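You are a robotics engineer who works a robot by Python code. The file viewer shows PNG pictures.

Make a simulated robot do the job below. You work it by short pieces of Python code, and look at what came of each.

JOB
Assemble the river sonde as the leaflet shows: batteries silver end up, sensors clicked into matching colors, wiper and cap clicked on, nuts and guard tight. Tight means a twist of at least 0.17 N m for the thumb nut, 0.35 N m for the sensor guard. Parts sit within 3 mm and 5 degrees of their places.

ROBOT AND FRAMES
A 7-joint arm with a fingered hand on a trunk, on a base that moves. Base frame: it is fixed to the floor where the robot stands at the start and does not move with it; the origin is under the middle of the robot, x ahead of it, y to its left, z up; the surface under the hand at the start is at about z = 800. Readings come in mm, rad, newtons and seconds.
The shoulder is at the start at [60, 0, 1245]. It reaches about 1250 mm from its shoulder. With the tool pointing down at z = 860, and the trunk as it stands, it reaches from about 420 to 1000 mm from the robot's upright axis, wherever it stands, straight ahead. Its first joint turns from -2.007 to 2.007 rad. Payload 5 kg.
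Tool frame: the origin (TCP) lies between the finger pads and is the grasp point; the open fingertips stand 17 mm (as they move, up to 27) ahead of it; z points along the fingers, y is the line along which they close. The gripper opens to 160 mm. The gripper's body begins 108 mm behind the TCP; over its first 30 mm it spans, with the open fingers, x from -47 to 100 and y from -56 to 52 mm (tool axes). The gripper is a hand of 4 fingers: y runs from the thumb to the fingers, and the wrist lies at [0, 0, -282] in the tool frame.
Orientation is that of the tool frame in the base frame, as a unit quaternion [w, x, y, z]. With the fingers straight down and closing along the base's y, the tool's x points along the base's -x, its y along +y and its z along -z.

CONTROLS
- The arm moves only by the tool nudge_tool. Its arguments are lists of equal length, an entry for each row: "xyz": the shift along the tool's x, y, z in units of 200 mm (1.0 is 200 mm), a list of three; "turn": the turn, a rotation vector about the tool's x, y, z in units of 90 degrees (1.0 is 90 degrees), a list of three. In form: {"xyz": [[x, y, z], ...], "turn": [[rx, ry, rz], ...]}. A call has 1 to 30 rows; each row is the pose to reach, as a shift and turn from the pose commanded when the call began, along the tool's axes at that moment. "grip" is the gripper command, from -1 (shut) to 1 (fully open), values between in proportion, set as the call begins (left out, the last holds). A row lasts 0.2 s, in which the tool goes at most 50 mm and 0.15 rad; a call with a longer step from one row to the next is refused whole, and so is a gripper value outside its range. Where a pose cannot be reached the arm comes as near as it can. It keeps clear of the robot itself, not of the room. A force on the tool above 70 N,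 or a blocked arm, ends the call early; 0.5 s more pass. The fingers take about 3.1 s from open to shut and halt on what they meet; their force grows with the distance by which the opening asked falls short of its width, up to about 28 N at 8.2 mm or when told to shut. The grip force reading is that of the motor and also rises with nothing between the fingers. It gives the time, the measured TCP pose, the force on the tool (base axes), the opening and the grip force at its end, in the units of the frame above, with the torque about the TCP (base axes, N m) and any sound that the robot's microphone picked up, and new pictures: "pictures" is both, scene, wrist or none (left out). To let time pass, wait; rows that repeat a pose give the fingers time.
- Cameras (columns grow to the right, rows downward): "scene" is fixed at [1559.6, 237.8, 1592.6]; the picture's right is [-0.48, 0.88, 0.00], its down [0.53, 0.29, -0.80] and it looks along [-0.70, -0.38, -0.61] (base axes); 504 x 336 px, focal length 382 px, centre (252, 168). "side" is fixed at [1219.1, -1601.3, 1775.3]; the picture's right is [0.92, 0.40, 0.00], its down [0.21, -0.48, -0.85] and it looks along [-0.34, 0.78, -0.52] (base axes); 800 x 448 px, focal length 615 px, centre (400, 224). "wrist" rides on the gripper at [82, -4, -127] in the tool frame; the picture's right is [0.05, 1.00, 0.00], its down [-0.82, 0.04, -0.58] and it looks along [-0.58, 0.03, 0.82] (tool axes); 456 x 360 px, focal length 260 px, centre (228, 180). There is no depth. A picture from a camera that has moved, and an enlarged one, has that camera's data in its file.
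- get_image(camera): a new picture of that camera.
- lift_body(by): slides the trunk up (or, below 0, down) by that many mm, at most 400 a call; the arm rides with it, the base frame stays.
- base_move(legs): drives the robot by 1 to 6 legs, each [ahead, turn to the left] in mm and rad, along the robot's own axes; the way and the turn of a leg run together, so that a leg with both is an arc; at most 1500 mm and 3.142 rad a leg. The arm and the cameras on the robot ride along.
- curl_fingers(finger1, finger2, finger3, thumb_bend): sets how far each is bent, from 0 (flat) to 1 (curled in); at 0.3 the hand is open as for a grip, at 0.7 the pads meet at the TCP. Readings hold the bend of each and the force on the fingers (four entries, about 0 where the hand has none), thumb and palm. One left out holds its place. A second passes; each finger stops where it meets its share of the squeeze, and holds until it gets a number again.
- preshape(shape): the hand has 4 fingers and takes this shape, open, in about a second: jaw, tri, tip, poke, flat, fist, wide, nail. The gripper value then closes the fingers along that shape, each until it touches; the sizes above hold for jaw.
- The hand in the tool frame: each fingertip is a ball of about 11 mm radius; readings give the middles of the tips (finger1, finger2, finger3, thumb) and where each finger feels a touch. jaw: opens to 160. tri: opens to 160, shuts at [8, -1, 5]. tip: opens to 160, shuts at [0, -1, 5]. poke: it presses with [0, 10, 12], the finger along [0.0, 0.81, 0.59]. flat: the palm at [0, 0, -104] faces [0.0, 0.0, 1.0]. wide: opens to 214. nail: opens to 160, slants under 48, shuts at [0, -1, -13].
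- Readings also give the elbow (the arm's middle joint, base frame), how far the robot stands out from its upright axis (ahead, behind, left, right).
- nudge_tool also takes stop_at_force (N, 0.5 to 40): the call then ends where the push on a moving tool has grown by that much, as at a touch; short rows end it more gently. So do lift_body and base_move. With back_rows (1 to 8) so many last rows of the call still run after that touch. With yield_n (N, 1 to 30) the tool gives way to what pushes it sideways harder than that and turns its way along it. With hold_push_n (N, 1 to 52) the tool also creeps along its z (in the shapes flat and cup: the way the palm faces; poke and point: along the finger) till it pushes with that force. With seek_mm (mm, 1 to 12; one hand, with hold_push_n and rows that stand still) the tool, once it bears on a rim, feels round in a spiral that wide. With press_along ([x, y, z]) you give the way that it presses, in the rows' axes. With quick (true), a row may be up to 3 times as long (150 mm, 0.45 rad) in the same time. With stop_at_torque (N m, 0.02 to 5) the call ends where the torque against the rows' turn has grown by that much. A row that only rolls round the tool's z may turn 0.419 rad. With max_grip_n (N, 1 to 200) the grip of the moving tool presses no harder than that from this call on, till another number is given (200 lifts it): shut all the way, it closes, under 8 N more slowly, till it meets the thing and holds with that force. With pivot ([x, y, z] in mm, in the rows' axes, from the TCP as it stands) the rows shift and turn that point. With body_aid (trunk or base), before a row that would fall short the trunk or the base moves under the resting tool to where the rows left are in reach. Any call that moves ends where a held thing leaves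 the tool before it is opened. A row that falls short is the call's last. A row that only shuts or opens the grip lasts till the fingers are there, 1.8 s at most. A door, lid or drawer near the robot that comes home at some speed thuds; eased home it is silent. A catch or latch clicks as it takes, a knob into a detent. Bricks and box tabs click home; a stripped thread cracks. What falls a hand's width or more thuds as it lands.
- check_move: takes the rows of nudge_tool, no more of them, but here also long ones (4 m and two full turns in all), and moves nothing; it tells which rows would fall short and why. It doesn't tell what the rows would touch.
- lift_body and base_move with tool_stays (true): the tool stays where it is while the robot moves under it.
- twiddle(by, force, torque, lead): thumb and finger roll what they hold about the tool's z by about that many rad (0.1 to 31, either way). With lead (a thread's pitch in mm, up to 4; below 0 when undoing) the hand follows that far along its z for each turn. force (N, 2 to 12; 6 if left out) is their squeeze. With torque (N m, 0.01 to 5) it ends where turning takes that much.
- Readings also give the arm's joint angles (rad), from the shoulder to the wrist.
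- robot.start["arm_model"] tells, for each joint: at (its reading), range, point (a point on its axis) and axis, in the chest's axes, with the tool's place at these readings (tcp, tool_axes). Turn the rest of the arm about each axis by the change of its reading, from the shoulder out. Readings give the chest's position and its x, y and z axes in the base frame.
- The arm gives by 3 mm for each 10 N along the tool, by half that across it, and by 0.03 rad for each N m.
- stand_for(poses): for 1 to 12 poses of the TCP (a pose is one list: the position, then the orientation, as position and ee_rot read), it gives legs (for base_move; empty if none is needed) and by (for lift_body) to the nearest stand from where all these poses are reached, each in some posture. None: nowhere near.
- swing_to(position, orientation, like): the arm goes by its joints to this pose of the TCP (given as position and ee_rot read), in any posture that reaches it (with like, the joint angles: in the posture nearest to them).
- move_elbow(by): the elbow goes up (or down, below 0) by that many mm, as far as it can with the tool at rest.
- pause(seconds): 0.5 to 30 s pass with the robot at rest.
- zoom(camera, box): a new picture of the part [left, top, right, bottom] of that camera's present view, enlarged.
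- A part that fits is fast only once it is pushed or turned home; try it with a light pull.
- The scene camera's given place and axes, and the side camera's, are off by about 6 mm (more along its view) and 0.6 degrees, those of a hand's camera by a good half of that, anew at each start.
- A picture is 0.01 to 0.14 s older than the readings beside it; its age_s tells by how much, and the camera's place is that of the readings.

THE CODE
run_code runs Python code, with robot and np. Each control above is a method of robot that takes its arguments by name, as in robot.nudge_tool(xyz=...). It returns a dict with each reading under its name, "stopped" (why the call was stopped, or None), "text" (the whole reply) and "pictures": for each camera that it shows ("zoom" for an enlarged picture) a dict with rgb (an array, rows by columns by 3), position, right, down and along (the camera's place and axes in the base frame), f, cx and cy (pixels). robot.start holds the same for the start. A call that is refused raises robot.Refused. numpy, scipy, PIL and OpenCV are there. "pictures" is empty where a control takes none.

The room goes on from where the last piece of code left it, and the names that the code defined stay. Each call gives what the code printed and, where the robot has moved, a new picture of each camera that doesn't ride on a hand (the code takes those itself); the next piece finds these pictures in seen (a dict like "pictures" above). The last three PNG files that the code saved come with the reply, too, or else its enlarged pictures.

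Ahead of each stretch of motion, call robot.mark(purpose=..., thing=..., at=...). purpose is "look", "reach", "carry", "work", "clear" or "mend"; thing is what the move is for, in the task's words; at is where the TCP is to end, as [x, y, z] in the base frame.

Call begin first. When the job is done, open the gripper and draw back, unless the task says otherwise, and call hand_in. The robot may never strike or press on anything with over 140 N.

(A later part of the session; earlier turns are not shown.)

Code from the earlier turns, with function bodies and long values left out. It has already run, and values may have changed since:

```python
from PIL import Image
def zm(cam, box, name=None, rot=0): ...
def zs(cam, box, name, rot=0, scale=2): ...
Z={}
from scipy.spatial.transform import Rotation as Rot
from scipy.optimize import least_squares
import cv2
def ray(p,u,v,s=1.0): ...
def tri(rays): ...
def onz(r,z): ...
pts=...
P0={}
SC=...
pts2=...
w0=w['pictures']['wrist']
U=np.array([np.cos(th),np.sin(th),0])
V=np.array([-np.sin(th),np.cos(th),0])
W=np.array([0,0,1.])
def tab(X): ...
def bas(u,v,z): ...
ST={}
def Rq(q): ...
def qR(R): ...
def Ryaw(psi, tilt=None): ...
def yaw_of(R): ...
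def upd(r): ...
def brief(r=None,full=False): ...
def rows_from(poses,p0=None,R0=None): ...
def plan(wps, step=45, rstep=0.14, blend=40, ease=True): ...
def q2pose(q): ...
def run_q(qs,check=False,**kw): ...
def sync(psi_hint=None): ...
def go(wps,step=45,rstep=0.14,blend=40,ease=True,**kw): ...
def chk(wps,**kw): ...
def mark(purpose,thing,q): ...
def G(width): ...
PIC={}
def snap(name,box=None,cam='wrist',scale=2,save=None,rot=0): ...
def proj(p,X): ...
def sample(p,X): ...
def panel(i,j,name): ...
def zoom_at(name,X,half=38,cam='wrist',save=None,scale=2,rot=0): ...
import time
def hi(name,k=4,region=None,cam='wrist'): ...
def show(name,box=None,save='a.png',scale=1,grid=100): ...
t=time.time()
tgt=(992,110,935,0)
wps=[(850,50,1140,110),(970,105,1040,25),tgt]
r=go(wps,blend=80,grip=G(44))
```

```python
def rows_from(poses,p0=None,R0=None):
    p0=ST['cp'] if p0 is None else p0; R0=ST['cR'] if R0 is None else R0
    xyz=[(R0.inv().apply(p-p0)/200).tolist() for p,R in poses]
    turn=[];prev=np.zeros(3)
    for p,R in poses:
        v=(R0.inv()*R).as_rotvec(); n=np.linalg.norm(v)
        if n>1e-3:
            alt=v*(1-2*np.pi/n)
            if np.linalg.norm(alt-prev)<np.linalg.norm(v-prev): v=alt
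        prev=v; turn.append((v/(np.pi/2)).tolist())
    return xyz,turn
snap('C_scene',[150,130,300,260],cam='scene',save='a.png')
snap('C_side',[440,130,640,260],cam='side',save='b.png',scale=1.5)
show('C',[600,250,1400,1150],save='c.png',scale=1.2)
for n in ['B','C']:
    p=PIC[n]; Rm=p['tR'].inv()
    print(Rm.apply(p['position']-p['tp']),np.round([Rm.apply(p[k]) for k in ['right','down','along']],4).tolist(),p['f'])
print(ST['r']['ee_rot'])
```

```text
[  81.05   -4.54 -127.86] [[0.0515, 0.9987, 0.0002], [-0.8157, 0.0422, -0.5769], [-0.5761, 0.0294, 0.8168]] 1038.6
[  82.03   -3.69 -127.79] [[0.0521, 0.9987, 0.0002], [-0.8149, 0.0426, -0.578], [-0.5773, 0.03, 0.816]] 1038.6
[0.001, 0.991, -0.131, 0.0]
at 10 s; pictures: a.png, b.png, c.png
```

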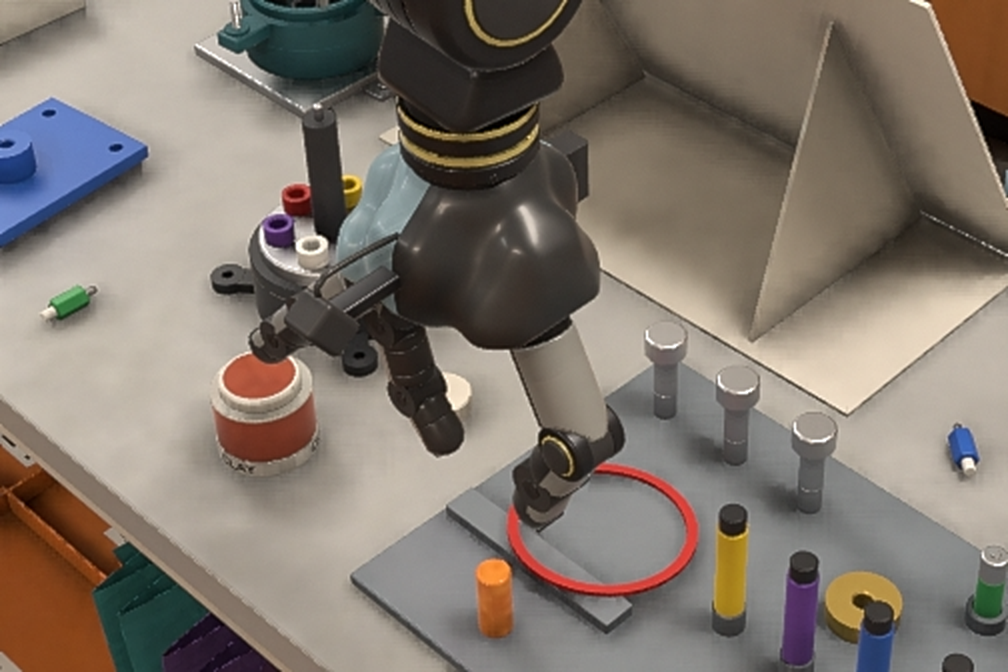

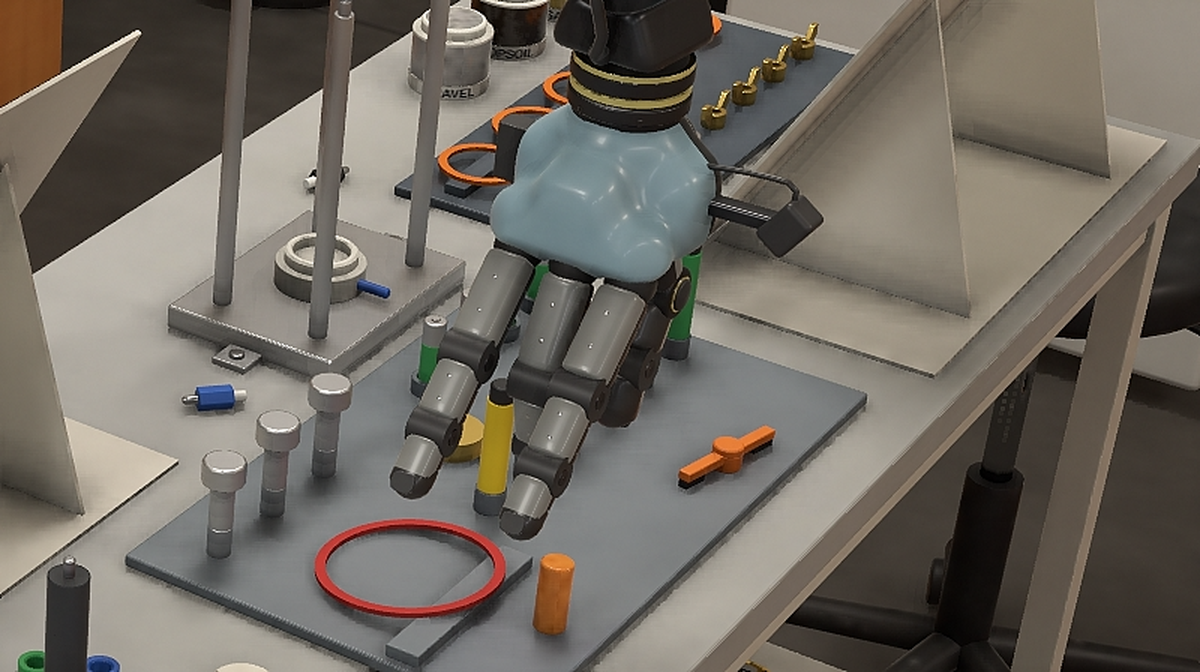

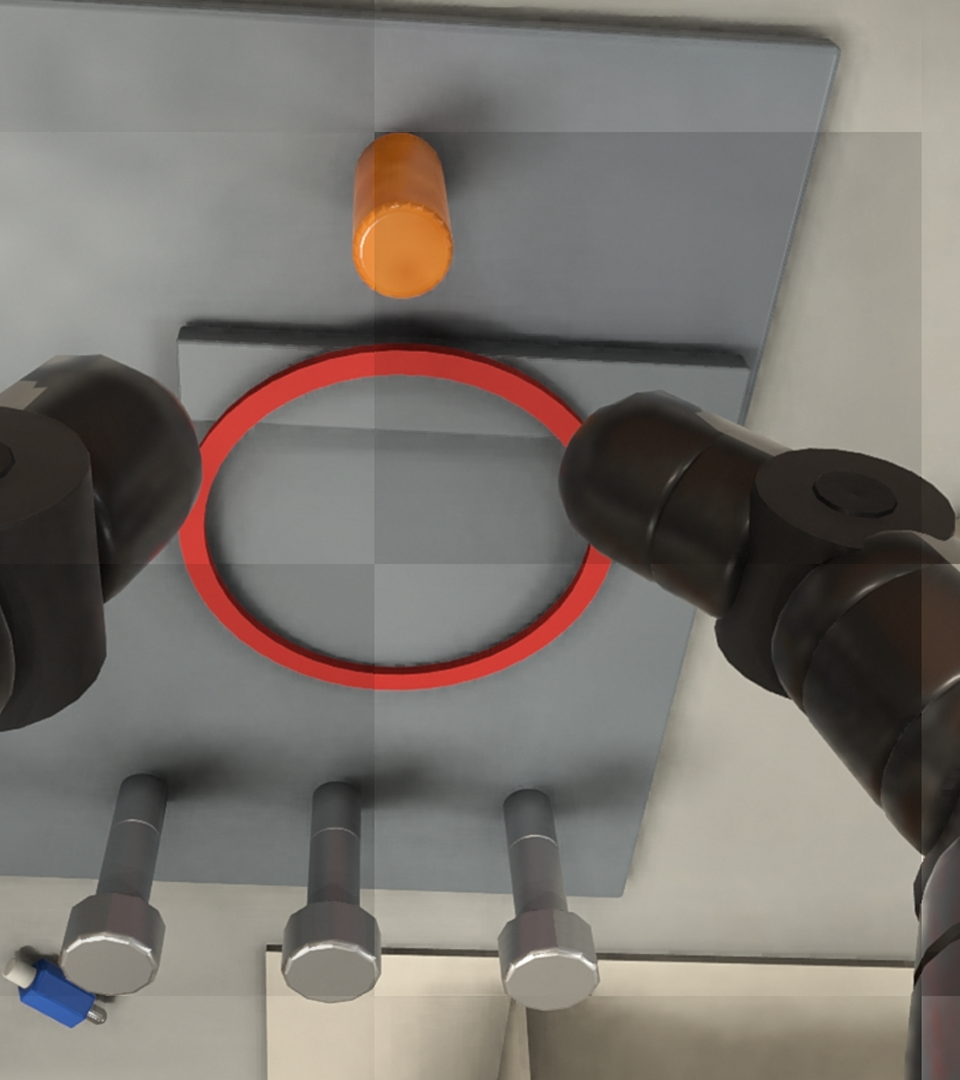

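```python
from scipy.ndimage import map_coordinates, gaussian_filter
T2B=np.c_[U,V,W]   # table->base
CAL={'wrist':np.zeros(6),'scene':np.zeros(6),'side':np.zeros(6)}
for k,p in Z.items():
    if k not in PIC:
        q=dict(p); q['cam']='scene' if k.startswith('sc') else 'side'; q['scale']=SC[k]; PIC[k]=q
def camT(p,cal=None):
    # corrected camera in table coords: origin, matrix with columns right, down, along
    c=(cal or CAL)[p['cam']]
    M=np.c_[p['right'],p['down'],p['along']]
    u_,s_,vt=np.linalg.svd(M); M=u_@vt
    o=np.array(p['position'],float)+M@c[:3]
    M=M@Rot.from_rotvec(np.radians(c[3:6])).as_matrix()
    return T2B.T@o, T2B.T@M
def pj(name,X,cal=None):
    p=PIC[name]; o,M=camT(p,cal); d=(np.asarray(X,float)-o)@M
    return np.stack([p['cx']+p['f']*d[...,0]/d[...,2],p['cy']+p['f']*d[...,1]/d[...,2]],-1)
def rayT(name,uv):
    p=PIC[name]; o,M=camT(p); d=M@np.array([(uv[0]-p['cx'])/p['f'],(uv[1]-p['cy'])/p['f'],1]); return o,d/np.linalg.norm(d)
def rect(name,c,half=20,res=8):
    n=int(2*half*res); g=(np.arange(n)+0.5)/res-half
    A,B=np.meshgrid(-g,-g)  # cols -> -v, rows -> -u
    X=np.stack([c[0]+B,c[1]+A,np.full_like(A,c[2])],-1)
    uv=pj(name,X).astype(np.float32)
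    return cv2.remap(PIC[name]['rgb'],uv[...,0]-0.5,uv[...,1]-0.5,cv2.INTER_CUBIC)
def fitc(name,c,r,search=4,dr=1.0,res=8,arc=None,sig=0.25):
    c=np.array(c,float); half=r+dr+search+3
    im=rect(name,c,half,res).astype(np.float32); n=im.shape[0]
    im=np.sqrt(im+8)
    gy=gaussian_filter(im,(sig*res,sig*res,0),order=(1,0,0)); gx=gaussian_filter(im,(sig*res,sig*res,0),order=(0,1,0))
    a=np.radians(np.arange(0,360,4) if arc is None else np.arange(arc[0],arc[1],3)); ca,sa=np.cos(a),np.sin(a)
    def score(P):  # P: (...,3) du,dv,r
        P=np.atleast_2d(P)
        uu=P[:,0,None]+P[:,2,None]*ca; vv=P[:,1,None]+P[:,2,None]*sa
        row=(half-uu)*res-0.5; col=(half-vv)*res-0.5
        s=0
        for ch in range(3):
            g=map_coordinates(gy[...,ch],[row,col],order=1)*ca+map_coordinates(gx[...,ch],[row,col],order=1)*sa
            s=s+g*g
        return (s**0.25).mean(1)
    g=np.arange(-search,search+0.01,0.33); rr=np.arange(r-dr,r+dr+0.01,0.33) if dr>0 else np.array([r])
    P=np.array(np.meshgrid(g,g,rr)).reshape(3,-1).T
    best=P[np.argmax(score(P))]
    for st in (0.12,0.04):
        o=np.arange(-3,4)*st
        P=best+np.array(np.meshgrid(o,o,o if dr>0 else [0])).reshape(3,-1).T
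        best=P[np.argmax(score(P))]
    return c+np.array([best[0],best[1],0]),best[2]
def tile(name,c,r=None,half=None,label='',size=240,extra=()):
    half=half or (r*1.5+4); res=size/(2*half)
    im=np.ascontiguousarray(rect(name,c,half,res)); im=cv2.resize(im,(size,size))
    if im.mean()<70: im=(255*(im/255.)**0.6).astype(np.uint8)
    for rr in ([r] if r else [])+list(extra):
        for a in np.radians(np.arange(0,360,15)):
            cv2.circle(im,(int((size/2+rr*res*np.cos(a))*16-8),int((size/2+rr*res*np.sin(a))*16-8)),14,(0,255,0),-1,cv2.LINE_AA,4)
    cv2.drawMarker(im,(size//2,size//2),(255,0,255),cv2.MARKER_CROSS,10,1)
    cv2.putText(im,label,(3,14),cv2.FONT_HERSHEY_SIMPLEX,0.45,(255,255,0),1,cv2.LINE_AA)
    return im
def sheet(tiles,save='a.png',cols=5):
    while len(tiles)%cols: tiles=tiles+[np.zeros_like(tiles[0])]
    Image.fromarray(np.vstack([np.hstack(tiles[i:i+cols]) for i in range(0,len(tiles),cols)])).save(save)
OBS={}; PT={n:tab(X) for n,X in P0.items()}; RAD={}
def addpx(pt,name,u,v,sig=None):
    p=PIC[name]; OBS.setdefault(pt,{})[name]=(np.array([u,v],float),sig or 1.0)
for n,obs in {**pts,**pts2}.items():
    if n in ('traycorner','pole1','boardTop','ring'): continue
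    for k,u,v in obs: addpx(n,k,u/SC[k],v/SC[k],1.0)
# wrist view B (coords read off the crop starting at 240,300), view C (crop at 600,250, scale 1.2)
Bpx={'nut1':(746,210),'nut2':(861,245),'nut3':(972,282),'des':(712,509),'s_yellow':(937,480),'s_purple':(1020,502),'s_blue':(1101,524),'weight':(1036,345),'b1':(1191,342),'disc':(489,251),'wiper':(1041,564),
 'p_red':(115,144),'p_white':(228,235),'p_blue':(271,186),'p_green':(237,116),'p_yellow':(156,92),'lugB':(361,226),'pin':(106,254)}
for n,(u,v) in Bpx.items(): addpx(n,'B',u+240,v+300,2)
Cpx={'nut1':(549,981),'nut2':(331,973),'nut3':(111,966),'des':(403,251)}
for n,(u,v) in Cpx.items(): addpx(n,'C',u/1.2+600,v/1.2+250,2)
addpx('lugB','C',978/0.6,436/0.6,3); addpx('wiper','C',2/0.6,221/0.6,6)
DP={}
def BA(verbose=True,free_pose=0.25,only=None):
    names=[n for n in OBS if len(OBS[n])>=2]
    wp=sorted({k for n in names for k in OBS[n] if PIC[k]['cam']=='wrist'})
    cams=['wrist','scene','side']
    x0=np.r_[np.concatenate([CAL[c] for c in cams]),np.concatenate([PT[n] for n in names])]
    byp={}
    for i,n in enumerate(names):
        for k,(uv,s) in OBS[n].items(): byp.setdefault(k,[]).append((i,uv,s))
    byp={k:(np.array([a[0] for a in v]),np.array([a[1] for a in v]),np.array([a[2] for a in v])) for k,v in byp.items()}
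    def f(x):
        cal={c:x[6*i:6*i+6] for i,c in enumerate(cams)}; P=x[18:].reshape(-1,3)
        res=[cal['wrist']/np.array([3,3,3,.4,.4,.4]),cal['scene']/np.array([6,6,10,.6,.6,.6]),cal['side']/np.array([6,6,10,.6,.6,.6])]
        for k,(ii,uv,s) in byp.items(): res.append(((pj(k,P[ii],cal)-uv)/s[:,None]).ravel())
        return np.concatenate(res)
    s=least_squares(f,x0,loss='soft_l1',f_scale=1.5)
    for i,c in enumerate(cams): CAL[c]=s.x[6*i:6*i+6]
    for i,n in enumerate(names): PT[n]=s.x[18+3*i:21+3*i]
    C=np.linalg.inv(s.jac.T@s.jac); sd=np.sqrt(np.diag(C))
    if verbose:
        for i,c in enumerate(cams): print(c,CAL[c],'+-',sd[6*i:6*i+6])
        for i,n in enumerate(names):
            if only is None or n in only: print(n,PT[n],'+-',sd[18+3*i:21+3*i],{k:round(float(np.linalg.norm(pj(k,PT[n])-uv)),1) for k,(uv,_) in OBS[n].items()})
BA()
```

```text
Traceback (most recent call last):
  File "code15", line 7, in <module>
    q=dict(p); q['cam']='scene' if k.startswith('sc') else 'side'; q['scale']=SC[k]; PIC[k]=q
                                                                              ~~^^^
KeyError: 'sc_left'
at 10 s; pictures: none, as the robot has not moved
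```

```python
for k,p in Z.items():
    if k not in PIC:
        q=dict(p); q['cam']='scene' if k.startswith('sc') else 'side'; q['scale']=SC.get(k,1); PIC[k]=q
def camT(p,cal=None):
    c=(cal or CAL)[p['cam']]
    if 'M' not in p:
        M=np.c_[p['right'],p['down'],p['along']]
        u_,s_,vt=np.linalg.svd(M); p['M']=u_@vt
    M=p['M']
    o=np.array(p['position'],float)+M@c[:3]
    M=M@Rot.from_rotvec(np.radians(c[3:6])).as_matrix()
    return T2B.T@o, T2B.T@M
def pj(name,X,cal=None):
    p=PIC[name]; o,M=camT(p,cal); d=(np.asarray(X,float)-o)@M
    return np.stack([p['cx']+p['f']*d[...,0]/d[...,2],p['cy']+p['f']*d[...,1]/d[...,2]],-1)
def rayT(name,uv):
    p=PIC[name]; o,M=camT(p); d=M@np.array([(uv[0]-p['cx'])/p['f'],(uv[1]-p['cy'])/p['f'],1]); return o,d/np.linalg.norm(d)
def rect(name,c,half=20,res=8):
    n=int(round(2*half*res)); g=(np.arange(n)+0.5)/res-half
    A,B=np.meshgrid(-g,-g)  # cols -> -v, rows -> -u
    X=np.stack([c[0]+B,c[1]+A,np.full_like(A,c[2])],-1)
    uv=pj(name,X).astype(np.float32)
    return cv2.remap(PIC[name]['rgb'],uv[...,0]-0.5,uv[...,1]-0.5,cv2.INTER_CUBIC)
def fitc(name,c,r,search=4,dr=1.0,res=8,arc=None,sig=0.25):
    c=np.array(c,float); half=float(np.ceil(r+dr+search+3))
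    im=rect(name,c,half,res).astype(np.float32); n=im.shape[0]
    im=np.sqrt(im+8)
    gy=gaussian_filter(im,(sig*res,sig*res,0),order=(1,0,0)); gx=gaussian_filter(im,(sig*res,sig*res,0),order=(0,1,0))
    a=np.radians(np.arange(0,360,4) if arc is None else np.arange(arc[0],arc[1],3)); ca,sa=np.cos(a),np.sin(a)
    def score(P):
        P=np.atleast_2d(P)
        uu=P[:,0,None]+P[:,2,None]*ca; vv=P[:,1,None]+P[:,2,None]*sa
        row=(half-uu)*res-0.5; col=(half-vv)*res-0.5
        s=0
        for ch in range(3):
            g=map_coordinates(gy[...,ch],[row,col],order=1)*ca+map_coordinates(gx[...,ch],[row,col],order=1)*sa
            s=s+g*g
        return (s**0.25).mean(1)
    g=np.arange(-search,search+0.01,0.33); rr=np.arange(r-dr,r+dr+0.01,0.33) if dr>0 else np.array([r])
    P=np.array(np.meshgrid(g,g,rr)).reshape(3,-1).T
    best=P[np.argmax(score(P))]
    for st in (0.12,0.04):
        o=np.arange(-3,4)*st
        P=best+np.array(np.meshgrid(o,o,o if dr>0 else [0])).reshape(3,-1).T
        best=P[np.argmax(score(P))]
    return c+np.array([best[0],best[1],0]),best[2]
def tile(name,c,r=None,half=None,label='',size=240,extra=()):
    half=half or (r*1.5+4); res=size/(2*half)
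    im=np.ascontiguousarray(rect(name,c,half,res)); im=cv2.resize(im,(size,size))
    if im.mean()<70: im=(255*(im/255.)**0.6).astype(np.uint8)
    for rr in ([r] if r else [])+list(extra):
        for a in np.radians(np.arange(0,360,15)):
            cv2.circle(im,(int((size/2+rr*res*np.cos(a))*16-8),int((size/2+rr*res*np.sin(a))*16-8)),14,(0,255,0),-1,cv2.LINE_AA,4)
    cv2.drawMarker(im,(size//2,size//2),(255,0,255),cv2.MARKER_CROSS,10,1)
    cv2.putText(im,label,(3,14),cv2.FONT_HERSHEY_SIMPLEX,0.45,(255,255,0),1,cv2.LINE_AA)
    return im
def sheet(tiles,save='a.png',cols=5):
    while len(tiles)%cols: tiles=tiles+[np.zeros_like(tiles[0])]
    Image.fromarray(np.vstack([np.hstack(tiles[i:i+cols]) for i in range(0,len(tiles),cols)])).save(save)
OBS={}; PT={n:tab(X) for n,X in P0.items()}; RAD={}
def addpx(pt,name,u,v,sig=None):
    OBS.setdefault(pt,{})[name]=(np.array([u,v],float),sig or 1.0)
for n,obs in {**pts,**pts2}.items():
    if n in ('traycorner','pole1','boardTop','ring'): continue
    for k,u,v in obs: addpx(n,k,u/SC[k],v/SC[k],1.0)
Bpx={'nut1':(746,210),'nut2':(861,245),'nut3':(972,282),'des':(712,509),'s_yellow':(937,480),'s_purple':(1020,502),'s_blue':(1101,524),'weight':(1036,345),'b1':(1191,342),'disc':(489,251),'wiper':(1041,564),
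 'p_red':(115,144),'p_white':(228,235),'p_blue':(271,186),'p_green':(237,116),'p_yellow':(156,92),'lugB':(361,226),'pin':(106,254)}
for n,(u,v) in Bpx.items(): addpx(n,'B',u+240,v+300,2)
Cpx={'nut1':(549,981),'nut2':(331,973),'nut3':(111,966),'des':(403,251)}
for n,(u,v) in Cpx.items(): addpx(n,'C',u/1.2+600,v/1.2+250,2)
addpx('lugB','C',978/0.6,436/0.6,3); addpx('wiper','C',2/0.6,221/0.6,6)
def BA(verbose=True,only=None):
    names=[n for n in OBS if len(OBS[n])>=2]
    cams=['wrist','scene','side']
    x0=np.r_[np.concatenate([CAL[c] for c in cams]),np.concatenate([PT[n] for n in names])]
    byp={}
    for i,n in enumerate(names):
        for k,(uv,s) in OBS[n].items(): byp.setdefault(k,[]).append((i,uv,s))
    byp={k:(np.array([a[0] for a in v]),np.array([a[1] for a in v]),np.array([a[2] for a in v])) for k,v in byp.items()}
    def f(x):
        cal={c:x[6*i:6*i+6] for i,c in enumerate(cams)}; P=x[18:].reshape(-1,3)
        res=[cal['wrist']/np.array([3,3,3,.4,.4,.4]),cal['scene']/np.array([6,6,10,.6,.6,.6]),cal['side']/np.array([6,6,10,.6,.6,.6])]
        for k,(ii,uv,s) in byp.items(): res.append(((pj(k,P[ii],cal)-uv)/s[:,None]).ravel())
        return np.concatenate(res)
    s=least_squares(f,x0,loss='soft_l1',f_scale=1.5)
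    for i,c in enumerate(cams): CAL[c]=s.x[6*i:6*i+6]
    for i,n in enumerate(names): PT[n]=s.x[18+3*i:21+3*i]
    C=np.linalg.inv(s.jac.T@s.jac); sd=np.sqrt(np.diag(C))
    if verbose:
        for i,c in enumerate(cams): print(c,CAL[c],'+-',sd[6*i:6*i+6])
        for i,n in enumerate(names):
            if only is None or n in only: print(n,PT[n],'+-',sd[18+3*i:21+3*i],{k:round(float(np.linalg.norm(pj(k,PT[n])-uv)),1) for k,(uv,_) in OBS[n].items()})
BA()
```

```text
wrist [-0.94  1.21  1.67 -0.03 -0.11 -0.07] +- [1.35 2.17 2.52 0.21 0.18 0.17]
scene [ 1.37 -5.27 -7.    0.8   0.22 -0.29] +- [3.97 4.79 3.92 0.23 0.21 0.19]
side [-1.04  3.06  0.75 -0.06 -0.    0.3 ] +- [4.8  5.03 6.06 0.17 0.16 0.21]
nut1 [808.76  57.28 866.99] +- [0.75 0.58 3.28] {'sc_tray': 0.6, 'sd_tray': 0.6, 'B': 0.3, 'C': 0.6}
nut2 [809.03 112.09 866.67] +- [0.76 0.59 3.31] {'sc_tray': 0.2, 'sd_tray': 0.3, 'B': 1.0, 'C': 0.4}
nut3 [809.18 166.82 866.8 ] +- [0.83 0.67 3.33] {'sc_tray': 0.6, 'sd_tray': 0.3, 'B': 1.5, 'C': 0.8}
des [989.25 105.41 847.59] +- [0.77 0.73 3.3 ] {'sc_tray': 0.6, 'sd_tray': 0.2, 'B': 0.6, 'C': 0.6}
s_yellow [904.44 191.78 888.24] +- [0.81 0.84 3.31] {'sc_tray2': 0.2, 'sd_tray': 0.2, 'B': 0.3}
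s_purple [904.87 237.77 887.72] +- [0.89 0.93 3.34] {'sc_tray2': 0.2, 'sd_tray': 0.1, 'B': 0.2}
s_blue [905.   283.92 887.77] +- [0.98 1.04 3.37] {'sc_tray2': 0.1, 'sd_tray': 0.1, 'B': 0.3}
s_white [905.09 329.87 888.  ] +- [1.17 1.21 3.44] {'sc_tray2': 0.0, 'sd_tray': 0.0}
s_red [905.25 376.12 887.73] +- [1.29 1.32 3.5 ] {'sc_tray2': 0.1, 'sd_tray': 0.1}
s_green [905.41 422.03 887.5 ] +- [1.42 1.44 3.55] {'sc_tray2': 0.0, 'sd_tray': 0.0}
weight [852.13 238.45 819.49] +- [0.93 0.94 3.51] {'sc_tray': 0.7, 'sd_tray': 0.5, 'B': 0.7}
b1 [809.96 287.3  856.71] +- [1.05 1.08 3.49] {'sc_tray2': 0.3, 'sd_tray': 0.1, 'B': 0.6}
b2 [809.88 332.6  856.44] +- [1.3  1.28 3.59] {'sc_tray2': 0.4, 'sd_tray': 0.4}
b3 [810.42 377.68 856.96] +- [1.41 1.39 3.64] {'sc_tray2': 0.2, 'sd_tray': 0.2}
b4 [810.34 423.2  856.69] +- [1.54 1.52 3.7 ] {'sc_tray2': 0.2, 'sd_tray': 0.2}
disc [891.59 -46.78 811.32] +- [0.9  0.83 3.39] {'sc_tray': 1.0, 'sd_tray': 0.7, 'B': 1.2}
wiper [989.6  319.04 820.45] +- [1.06 1.2  3.46] {'sc_tray2': 0.3, 'sd_tray': 0.4, 'B': 1.1, 'C': 0.2}
pin [ 866.7  -174.11  943.9 ] +- [1.02 0.97 3.14] {'sc_head': 0.9, 'sd_head': 0.1, 'B': 1.5}
p_red [ 866.23 -205.69  862.47] +- [1.17 1.06 3.28] {'sc_head': 0.7, 'sd_head': 0.3, 'B': 1.4}
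p_purple [ 893.7  -188.97  862.29] +- [1.16 1.19 3.29] {'sc_head': 0.6, 'sd_head': 0.3}
p_white [ 893.21 -157.27  862.75] +- [1.03 0.95 3.26] {'sc_head': 0.1, 'sd_head': 0.2, 'B': 1.0}
p_blue [ 865.43 -140.87  862.76] +- [1.03 0.91 3.28] {'sc_head': 0.5, 'sd_head': 0.7, 'B': 3.0}
p_green [ 836.52 -158.22  862.38] +- [1.1  0.98 3.3 ] {'sc_head': 1.0, 'sd_head': 1.1, 'B': 2.4}
p_yellow [ 837.74 -189.92  862.23] +- [1.13 1.01 3.3 ] {'sc_head': 0.0, 'sd_head': 0.3, 'B': 1.1}
lugA [ 908.51 -232.48  807.23] +- [1.31 1.29 3.39] {'sc_head': 0.0, 'sd_head': 0.0}
lugB [ 900.61 -110.91  806.98] +- [0.91 0.87 3.29] {'sc_head': 0.3, 'sd_head': 0.2, 'B': 0.9, 'C': 0.6}
lugC [ 793.13 -180.62  806.99] +- [1.33 1.27 3.52] {'sc_head': 1.1, 'sd_head': 0.5}
leafTR [ 694.47 -287.58 1064.59] +- [1.92 1.93 3.39] {'sc_leaf': 0.1, 'sd_leaf': 0.1}
leafTL [ 690.61  131.65 1065.5 ] +- [1.62 1.6  3.41] {'sc_leaf': 0.6, 'sd_leaf': 0.6}
leafFootBackR [ 734.9  -285.55  801.59] +- [1.95 1.79 3.79] {'sc_leaf': 0.4, 'sd_leaf': 0.3}
leafFootBackL [729.38 133.2  801.13] +- [1.56 1.41 3.81] {'sc_leaf': 0.6, 'sd_leaf': 0.6}
studR [ 657.95 -469.87  876.89] +- [2.35 2.12 3.78] {'sc_base': 0.0, 'sd_guard': 0.0}
studL [ 652.1  -348.45  877.12] +- [2.02 1.83 3.68] {'sc_base': 0.3, 'sd_guard': 0.2}
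wellC [ 694.01 -407.81  854.88] +- [2.1  1.91 3.7 ] {'sc_base': 0.2, 'sd_guard': 0.2}
guardpin [ 619.57 -709.85  958.85] +- [3.2  2.87 4.01] {'sc_base': 0.4, 'sd_guard': 0.2}
at 10 s; pictures: none, as the robot has not moved
```

```python
for n in ['leaf0','B','C']:
    p=PIC[n]; Rm=p['tR'].inv(); print(n,Rm.apply(p['position']-p['tp']))
print(Rq(robot.start['ee_rot']).inv().apply(w0['position']-np.array(robot.start['position'])))
def tool2tab(name,Xt):
    p=PIC[name]; return (p['tp']+p['tR'].apply(Xt))@T2B
def overlay(name,items,box=None,save='a.png',scale=1,gamma=1):
    p=PIC[name]; im=p['rgb']; box=[int(b) for b in (box or [0,0,im.shape[1],im.shape[0]])]
    box=[max(0,box[0]),max(0,box[1]),min(im.shape[1],box[2]),min(im.shape[0],box[3])]
    c=cv2.resize(im[box[1]:box[3],box[0]:box[2]],None,fx=scale,fy=scale,interpolation=cv2.INTER_CUBIC)
    if gamma!=1: c=(255*(c/255.)**gamma).astype(np.uint8)
    c=np.ascontiguousarray(c)
    for X in items:
        uv=(pj(name,np.atleast_2d(X))-box[:2])*scale-0.5
        for q in uv:
            if np.all(np.abs(q)<1e4): cv2.circle(c,(int(q[0]*16),int(q[1]*16)),18,(0,255,0),-1,cv2.LINE_AA,4)
    if save: Image.fromarray(c).save(save)
    return c
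def circ(c,r,n=36):
    a=np.linspace(0,2*np.pi,n,endpoint=False); return np.array(c)+np.c_[r*np.cos(a),r*np.sin(a),0*a]
def sph(name,c,r,n=36):
    o,M=camT(PIC[name]); d=np.array(c)-o; L=np.linalg.norm(d); d/=L
    e1=np.cross(d,[0.3,0.5,0.8]); e1/=np.linalg.norm(e1); e2=np.cross(d,e1)
    a=np.linspace(0,2*np.pi,n,endpoint=False); rr=r*np.sqrt(1-(r/L)**2)
    return np.array(c)-d*r*r/L+rr*(np.outer(np.cos(a),e1)+np.outer(np.sin(a),e2))
ft=ST['r']['fingertips']
c,r_=fitc('C',PT['des'],9,search=2,dr=1.5); print(c,r_)
overlay('C',[sph('C',tool2tab('C',ft[1]),11),sph('C',tool2tab('C',ft[3]),12.6),circ(c,r_),circ([c[0],c[1],807],r_)],[550,320,1300,800],scale=1.6,gamma=0.7);
```

```text
leaf0 [  81.75   -5.39 -128.25]
B [  81.05   -4.54 -127.86]
C [  82.03   -3.69 -127.79]
[  80.85   -3.04 -127.56]
[989.43 105.39 847.59] 8.979999999999999
at 10 s; pictures: a.png
```

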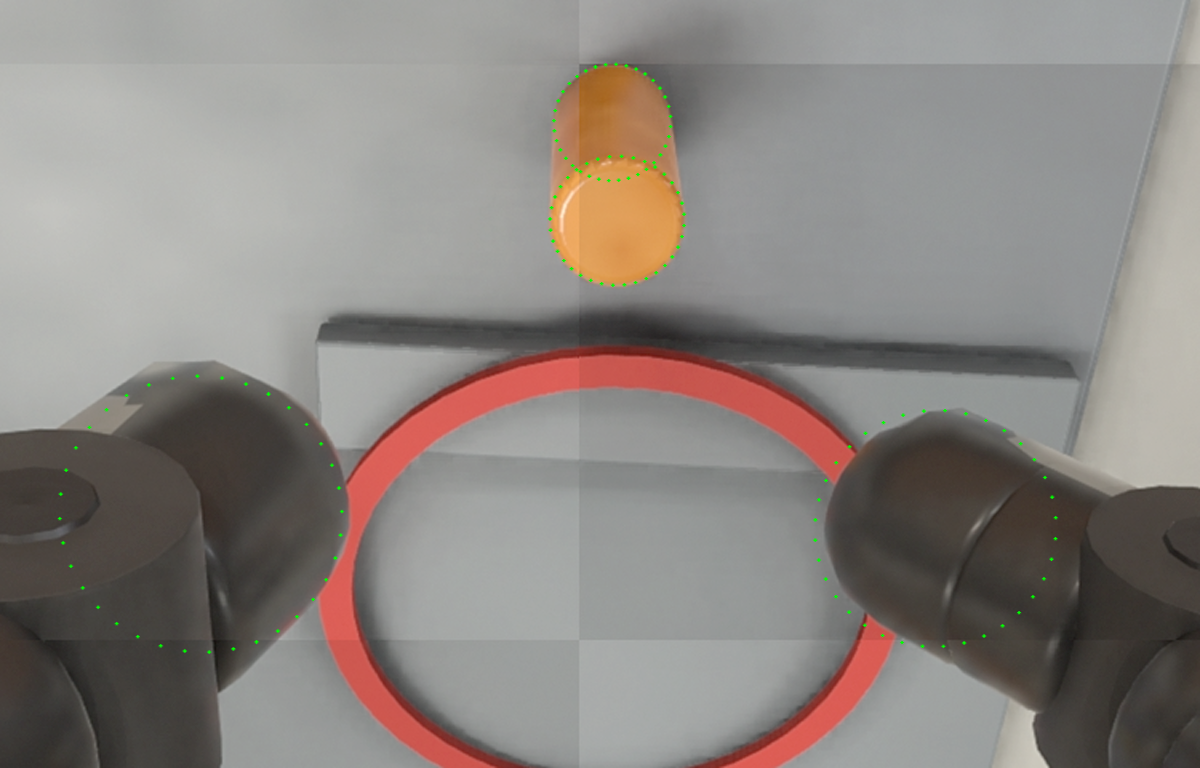

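```python
OFF=np.array([81.6,-4.2,-127.5])
Mc=np.mean([PIC[n]['tR'].inv().as_matrix()@np.c_[PIC[n]['right'],PIC[n]['down'],PIC[n]['along']] for n in ['leaf0','B','C']],0)
u_,s_,vt=np.linalg.svd(Mc); MCT=u_@vt
def toolpose(name):
    p=PIC[name]; camT(p); Rt=p['M']@MCT.T
    return T2B.T@(np.array(p['position'])-Rt@OFF), T2B.T@Rt
def tool2tab(name,Xt):
    o,R=toolpose(name); return o+np.asarray(Xt,float)@R.T
def tab2tool(name,X):
    o,R=toolpose(name); return (np.asarray(X,float)-o)@R
def anchor(name):
    o,R=toolpose(name); print('anchor shift',o-tab(ST['cp']),'reading-cam',tab(ST['p'])-o); ST['cp']=T2B@o
def here(): return np.r_[tab(ST['cp']),ST['psi']]
def tcp_for(X,psi,off=(0,-0.3,5),tilt=None):
    # TCP (table) such that tool-frame point off lies at X
    return np.array(X,float)-T2B.T@Ryaw(psi,tilt).apply(off)
def grip(width,n=1,**kw):
    r=upd(robot.nudge_tool(xyz=[[0,0,0]]*n,turn=[[0,0,0]]*n,grip=G(width),**kw)); brief(r)
    print('   tips',r['fingertips'][1],r['fingertips'][3],r['finger forces']); return r
anchor('C')
des=c.copy()
t_=tcp_for([des[0],des[1],des[2]-7],0); print(t_)
mark('reach','orange cartridge',t_)
go([(*t_,0)],step=35,grip=G(30))
hi('D',4,[170,130,284,220])
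ft=ST['r']['fingertips']; print(toolpose('D')[0])
overlay('D',[sph('D',tool2tab('D',ft[1]),11),sph('D',tool2tab('D',ft[3]),12.6),circ(c,r_),circ([c[0],c[1],807],r_)],[680,470,1140,880],scale=2.2,gamma=0.7);
```

```text
anchor shift [ 0.37 -0.67 -0.54] reading-cam [-0.31  0.58 -0.36]
[989.43 105.09 845.59]
t 11.4 tab [988.5  105.02 845.7 ] yaw -0.06 zax [-0.002, -0.002, -1.0] F [-0.2, 0.4, 0.1] T [-0.02, -0.04, 0.04] w 28.3 gf 0.1 stop None
   > joints allow a turn about the tool's z of: [1.92, -5.236]
[989.59 106.34 845.88]
at 11 s; pictures: scene, side, a.png
```

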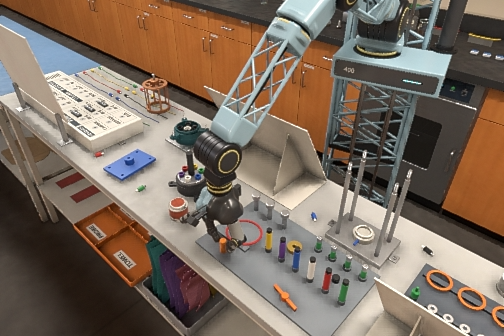

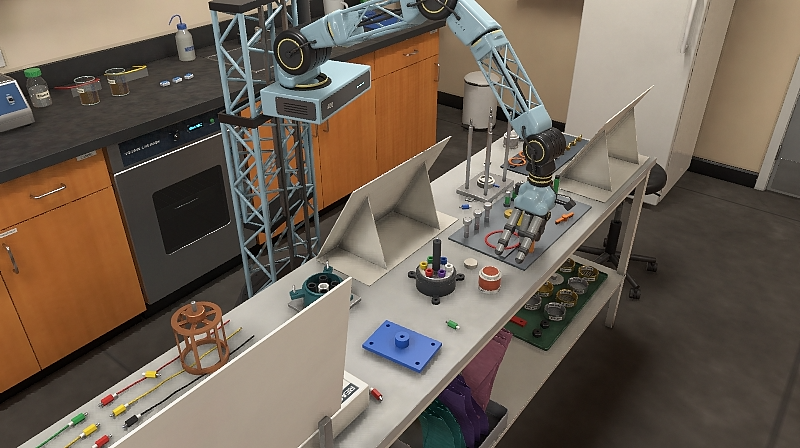

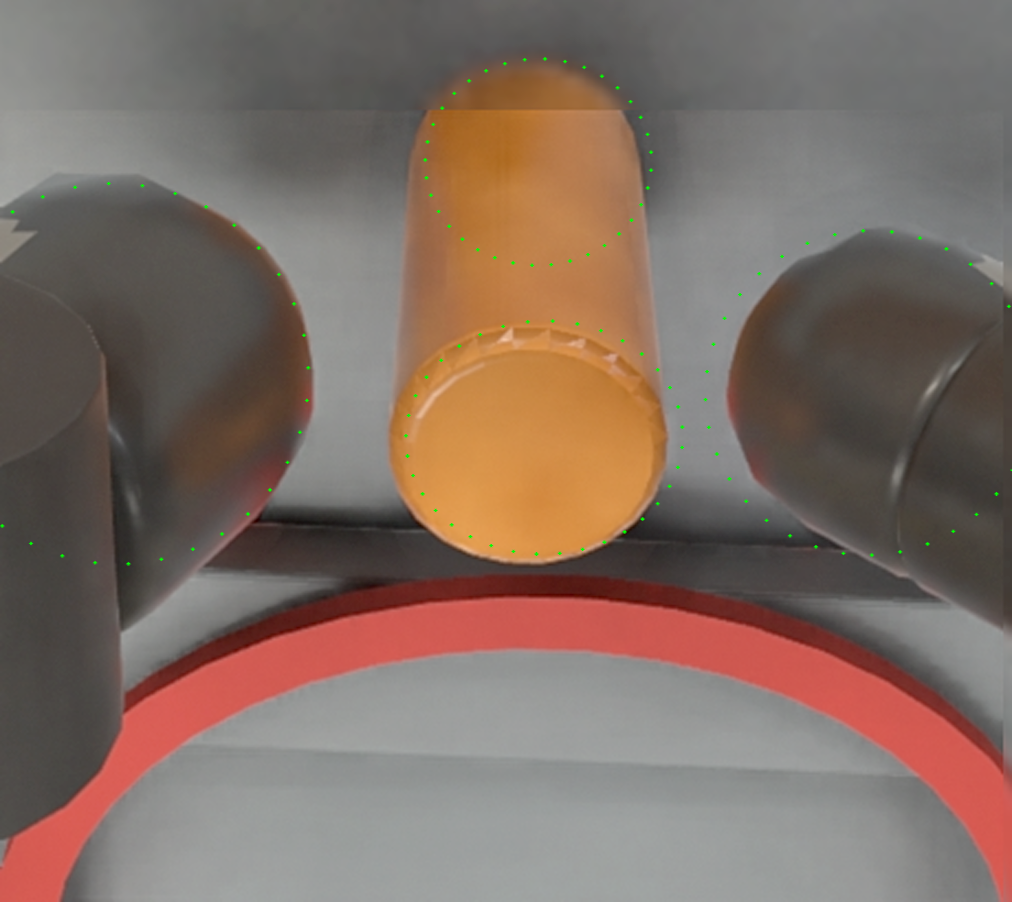

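```python
r=grip(0,max_grip_n=12); print(r['text'])
hi('D2',4,[170,90,284,220])
overlay('D2',[circ(c,r_),circ([c[0],c[1],807],r_)],[680,440,1140,880],scale=2.0,gamma=0.7);
```

```text
t 12.9 tab [988.82 105.   846.  ] yaw -0.06 zax [-0.002, -0.002, -1.0] F [0.2, 0.1, 1.0] T [-0.03, 0.0, 0.0] w 15.4 gf 12.3 stop None
   > mean force: [-0.11, -0.14, -0.12]
   > touch: [-, [-1.2, 9.0, 5.6], -, [0.5, -10.0, 3.3]]
   > joints allow a turn about the tool's z of: [1.92, -5.236]
   tips [-0.3, 16.1, 5.6] [0.1, -19.6, 3.4] [0.1, 9.6, 0.0, 0.0, 9.6, 0.0]
time_s: 12.9
position: [982.3, -154.5, 846.0]
ee_rot: [0.001, 0.991, -0.131, -0.001]
ft_force: [0.2, 0.1, 1.0]
mean force: [-0.11, -0.14, -0.12]
wrist_torque: [-0.03, 0.0, 0.0]
gripper_width: 15.4
grasp_force: 12.3
shape: tip
bend: [0.12, 0.68, 0.12, 0.66]
finger forces: [0.1, 9.6, 0.0, 0.0, 9.6, 0.0]
fingertips: [[29.6, 111.4, -4.7], [-0.3, 16.1, 5.6], [-30.6, 112.2, -4.7], [0.1, -19.6, 3.4]]
touch: [-, [-1.2, 9.0, 5.6], -, [0.5, -10.0, 3.3]]
joint angles: [0.058, 1.089, -0.225, 1.34, 0.293, 0.745, 1.452]
elbow: [666.1, -36.3, 1436.8]
joints allow a turn about the tool's z of: [1.92, -5.236]
trunk travel left (down, up): [-600.0, 390.0]
robot x, y, heading: [135.8, 2.8, -0.002]
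stands out: [950.0, 310.0, 350.0, 350.0]
chest position: [140.7, 0.5, 1244.4]
chest axes: [[1.0, 0.0002, -0.0002], [-0.0002, 1.0, 0.0], [0.0002, 0.0, 1.0]]
at 13 s; pictures: scene, side, a.png
```

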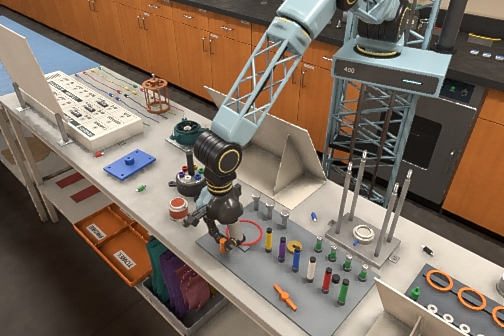

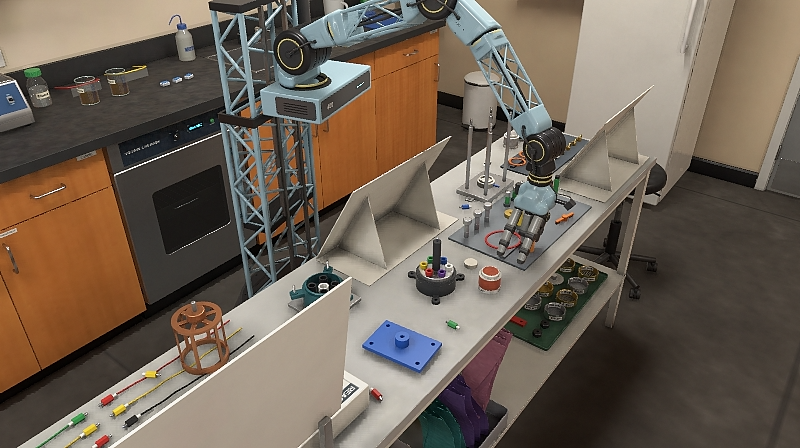

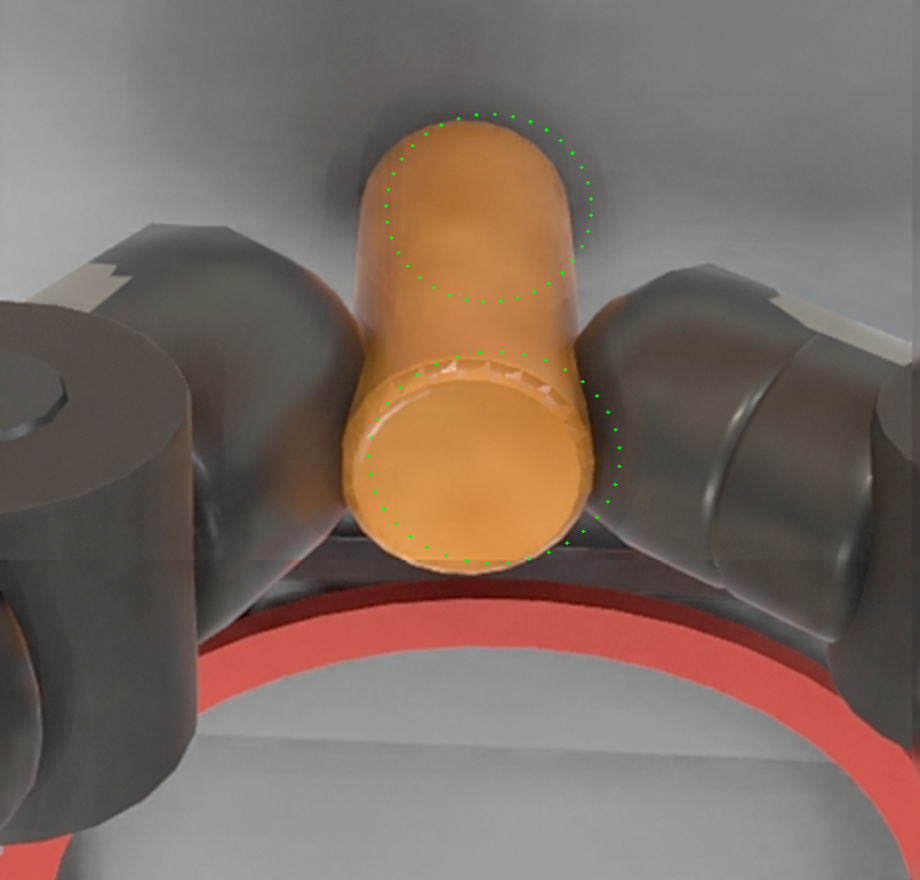

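```python
HIST=[]
def rec(name):
    o,R=toolpose(name); HIST.append((name,tab(ST['cp']),tab(ST['p']),o,ST['psi']))
    print(name,'cmd',tab(ST['cp']),'read-cmd',tab(ST['p'])-tab(ST['cp']),'cam-cmd',o-tab(ST['cp']),'yaw err %.2f'%((np.degrees(np.arctan2(R[1,0],R[0,0]))-ST['psi']+180)%360-180),'zax',np.round(R[:,2],4).tolist())
tgt=(694,-408,950,0)
mark('carry','orange cartridge',tgt)
go([(989,105,930,0),(910,-100,1020,0),(800,-400,1000,0),tgt],blend=[50,100,70])
hi('E',4); rec('E'); show('E',scale=0.65)
```

```text
t 17.0 tab [ 694.19 -408.14  951.1 ] yaw -0.06 zax [0.002, -0.002, -1.0] F [-0.3, 0.5, -0.4] T [-0.03, -0.01, 0.03] w 15.1 gf 11.8 stop None
   > touch: [-, [0.3, 7.2, 5.2], -, [0.6, -10.5, 4.0]]
   > joints allow a turn about the tool's z of: [2.967, -4.712]
E cmd [ 694. -408.  950.] read-cmd [ 0.19 -0.14  1.1 ] cam-cmd [0.84 0.24 0.81] yaw err -0.12 zax [0.0012, -0.0016, -1.0]
at 17 s; pictures: scene, side, a.png
```

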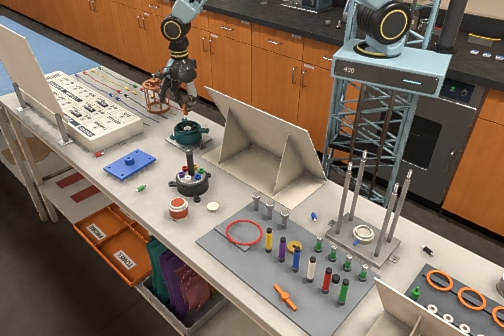

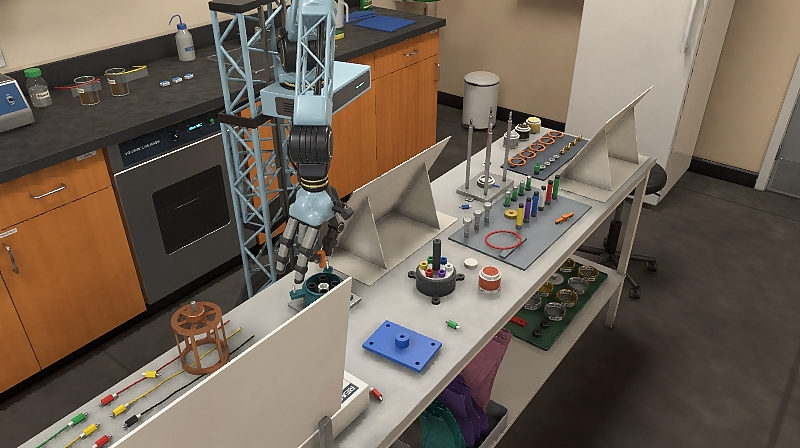

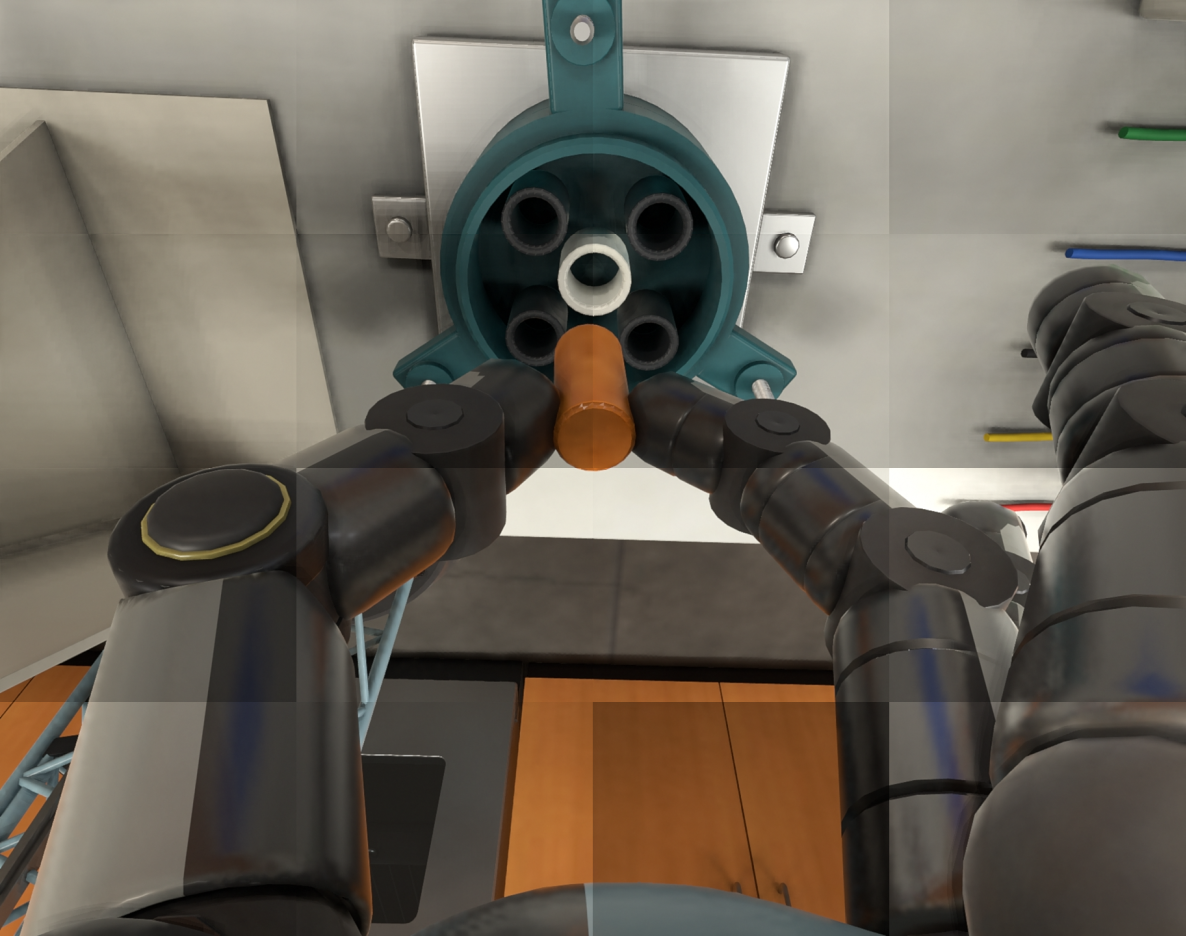

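```python
q=dict(w0); s_=360/140; q.update(cam='wrist',f=259.6*s_,cx=228+118*s_,cy=180+80*s_,rgb=np.zeros((360,456,3),np.uint8)); PIC['S0']=q
for n,(x,y) in {'wellC':(511,287),'wFL':(447,196),'wFR':(594,237),'wNL':(440,325),'wNR':(594,371),'studB':(526,27),'studL':(301,333),'studR':(821,464),'boltL':(196,270)}.items():
    addpx(n,'S0',(912-x)/2,(720-y)/2,1.5)
Epx={'wellC':(595,279),'wFL':(534,220),'wFR':(660,227),'wNL':(537,338),'wNR':(649,343),'studB':(582,30),'boltL':(398,230),'boltR':(787,245)}
for n,(x,y) in Epx.items(): addpx(n,'E',x/0.65,y/0.65,3)
for n,(x,y) in {'wFL':(591,493),'wFR':(542,464),'wNR':(601,436),'wNL':(651,462),'studB':(488,492),'boltL':(702,605)}.items(): addpx(n,'sc_base',x/2,y/2,1.2 if n!='wFL' else 2.5)
for n,(x,y) in {'wNR':(857,174),'wNL':(914,136),'wFL':(972,165),'wFR':(916,206)}.items(): addpx(n,'sd_guard',x/1.5,y/1.5,1.5)
for n in OBS:
    if n not in PT and len(OBS[n])>1: PT[n]=tri([rayT(k,uv) for k,(uv,_) in OBS[n].items()])[0]
WN=['wellC','wFL','wFR','wNL','wNR']
BA(only=WN+['studB','studL','studR','boltL','des'])
tl=[]
for n in WN:
    c0=onz(rayT('E',OBS[n]['E'][0]),PT[n][2])
    c1,r1=fitc('E',c0,12.5 if n=='wellC' else 10.5,search=1.5,dr=1.2); c2,r2=fitc('E',c0,9.5 if n=='wellC' else 7.8,search=1.5,dr=1.2)
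    print(n,c1,r1,c2,r2); tl.append(tile('E',c1,r1,label=n,extra=[r2]))
sheet(tl)
```

```text
wrist [-1.71  1.34  1.87 -0.04 -0.01 -0.12] +- [1.03 2.02 2.5  0.19 0.15 0.11]
scene [ 0.96 -7.11 -6.82  0.7   0.24 -0.35] +- [2.96 3.86 3.01 0.17 0.14 0.15]
side [-0.16  3.3   2.38 -0.06 -0.02  0.19] +- [3.81 4.88 2.85 0.17 0.13 0.12]
des [989.17 105.77 847.93] +- [0.68 0.55 3.12] {'sc_tray': 0.5, 'sd_tray': 0.2, 'B': 0.7, 'C': 0.5}
studR [ 659.02 -469.86  876.67] +- [0.71 0.84 3.2 ] {'sc_base': 0.9, 'sd_guard': 0.3, 'S0': 0.9}
studL [ 652.82 -348.    876.65] +- [0.65 0.64 3.22] {'sc_base': 0.4, 'sd_guard': 0.3, 'S0': 0.2}
wellC [ 694.35 -406.85  853.85] +- [0.6  0.62 3.2 ] {'sc_base': 0.8, 'sd_guard': 0.1, 'S0': 0.7, 'E': 0.7}
wFL [ 713.97 -386.5   858.67] +- [0.63 0.61 3.23] {'S0': 0.4, 'E': 1.3, 'sc_base': 0.6, 'sd_guard': 1.1}
wFR [ 713.96 -426.42  858.34] +- [0.61 0.68 3.2 ] {'S0': 0.2, 'E': 0.2, 'sc_base': 0.2, 'sd_guard': 0.1}
wNL [ 674.39 -387.31  859.1 ] +- [0.61 0.6  3.21] {'S0': 0.7, 'E': 1.1, 'sc_base': 0.3, 'sd_guard': 0.3}
wNR [ 674.42 -426.65  858.8 ] +- [0.63 0.67 3.22] {'S0': 0.7, 'E': 0.9, 'sc_base': 0.9, 'sd_guard': 0.6}
studB [ 765.95 -399.65  875.79] +- [0.61 0.66 3.22] {'S0': 0.2, 'E': 0.2, 'sc_base': 0.2}
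boltL [ 693.78 -329.63  807.36] +- [0.65 0.6  3.29] {'S0': 0.5, 'E': 0.5, 'sc_base': 0.9}
wellC [ 693.78 -406.66  853.85] 12.500000000000002 [ 693.77 -406.74  853.85] 9.540000000000001
wFL [ 713.38 -386.64  858.67] 10.41 [ 713.5  -386.64  858.67] 7.55
wFR [ 713.77 -426.59  858.34] 10.370000000000001 [ 713.85 -426.3   858.34] 7.47
wNL [ 673.02 -385.69  859.1 ] 9.020000000000001 [ 674.14 -387.12  859.1 ] 7.47
wNR [ 674.06 -426.91  858.8 ] 10.370000000000001 [ 674.43 -426.66  858.8 ] 7.43
at 17 s; pictures: a.png
```

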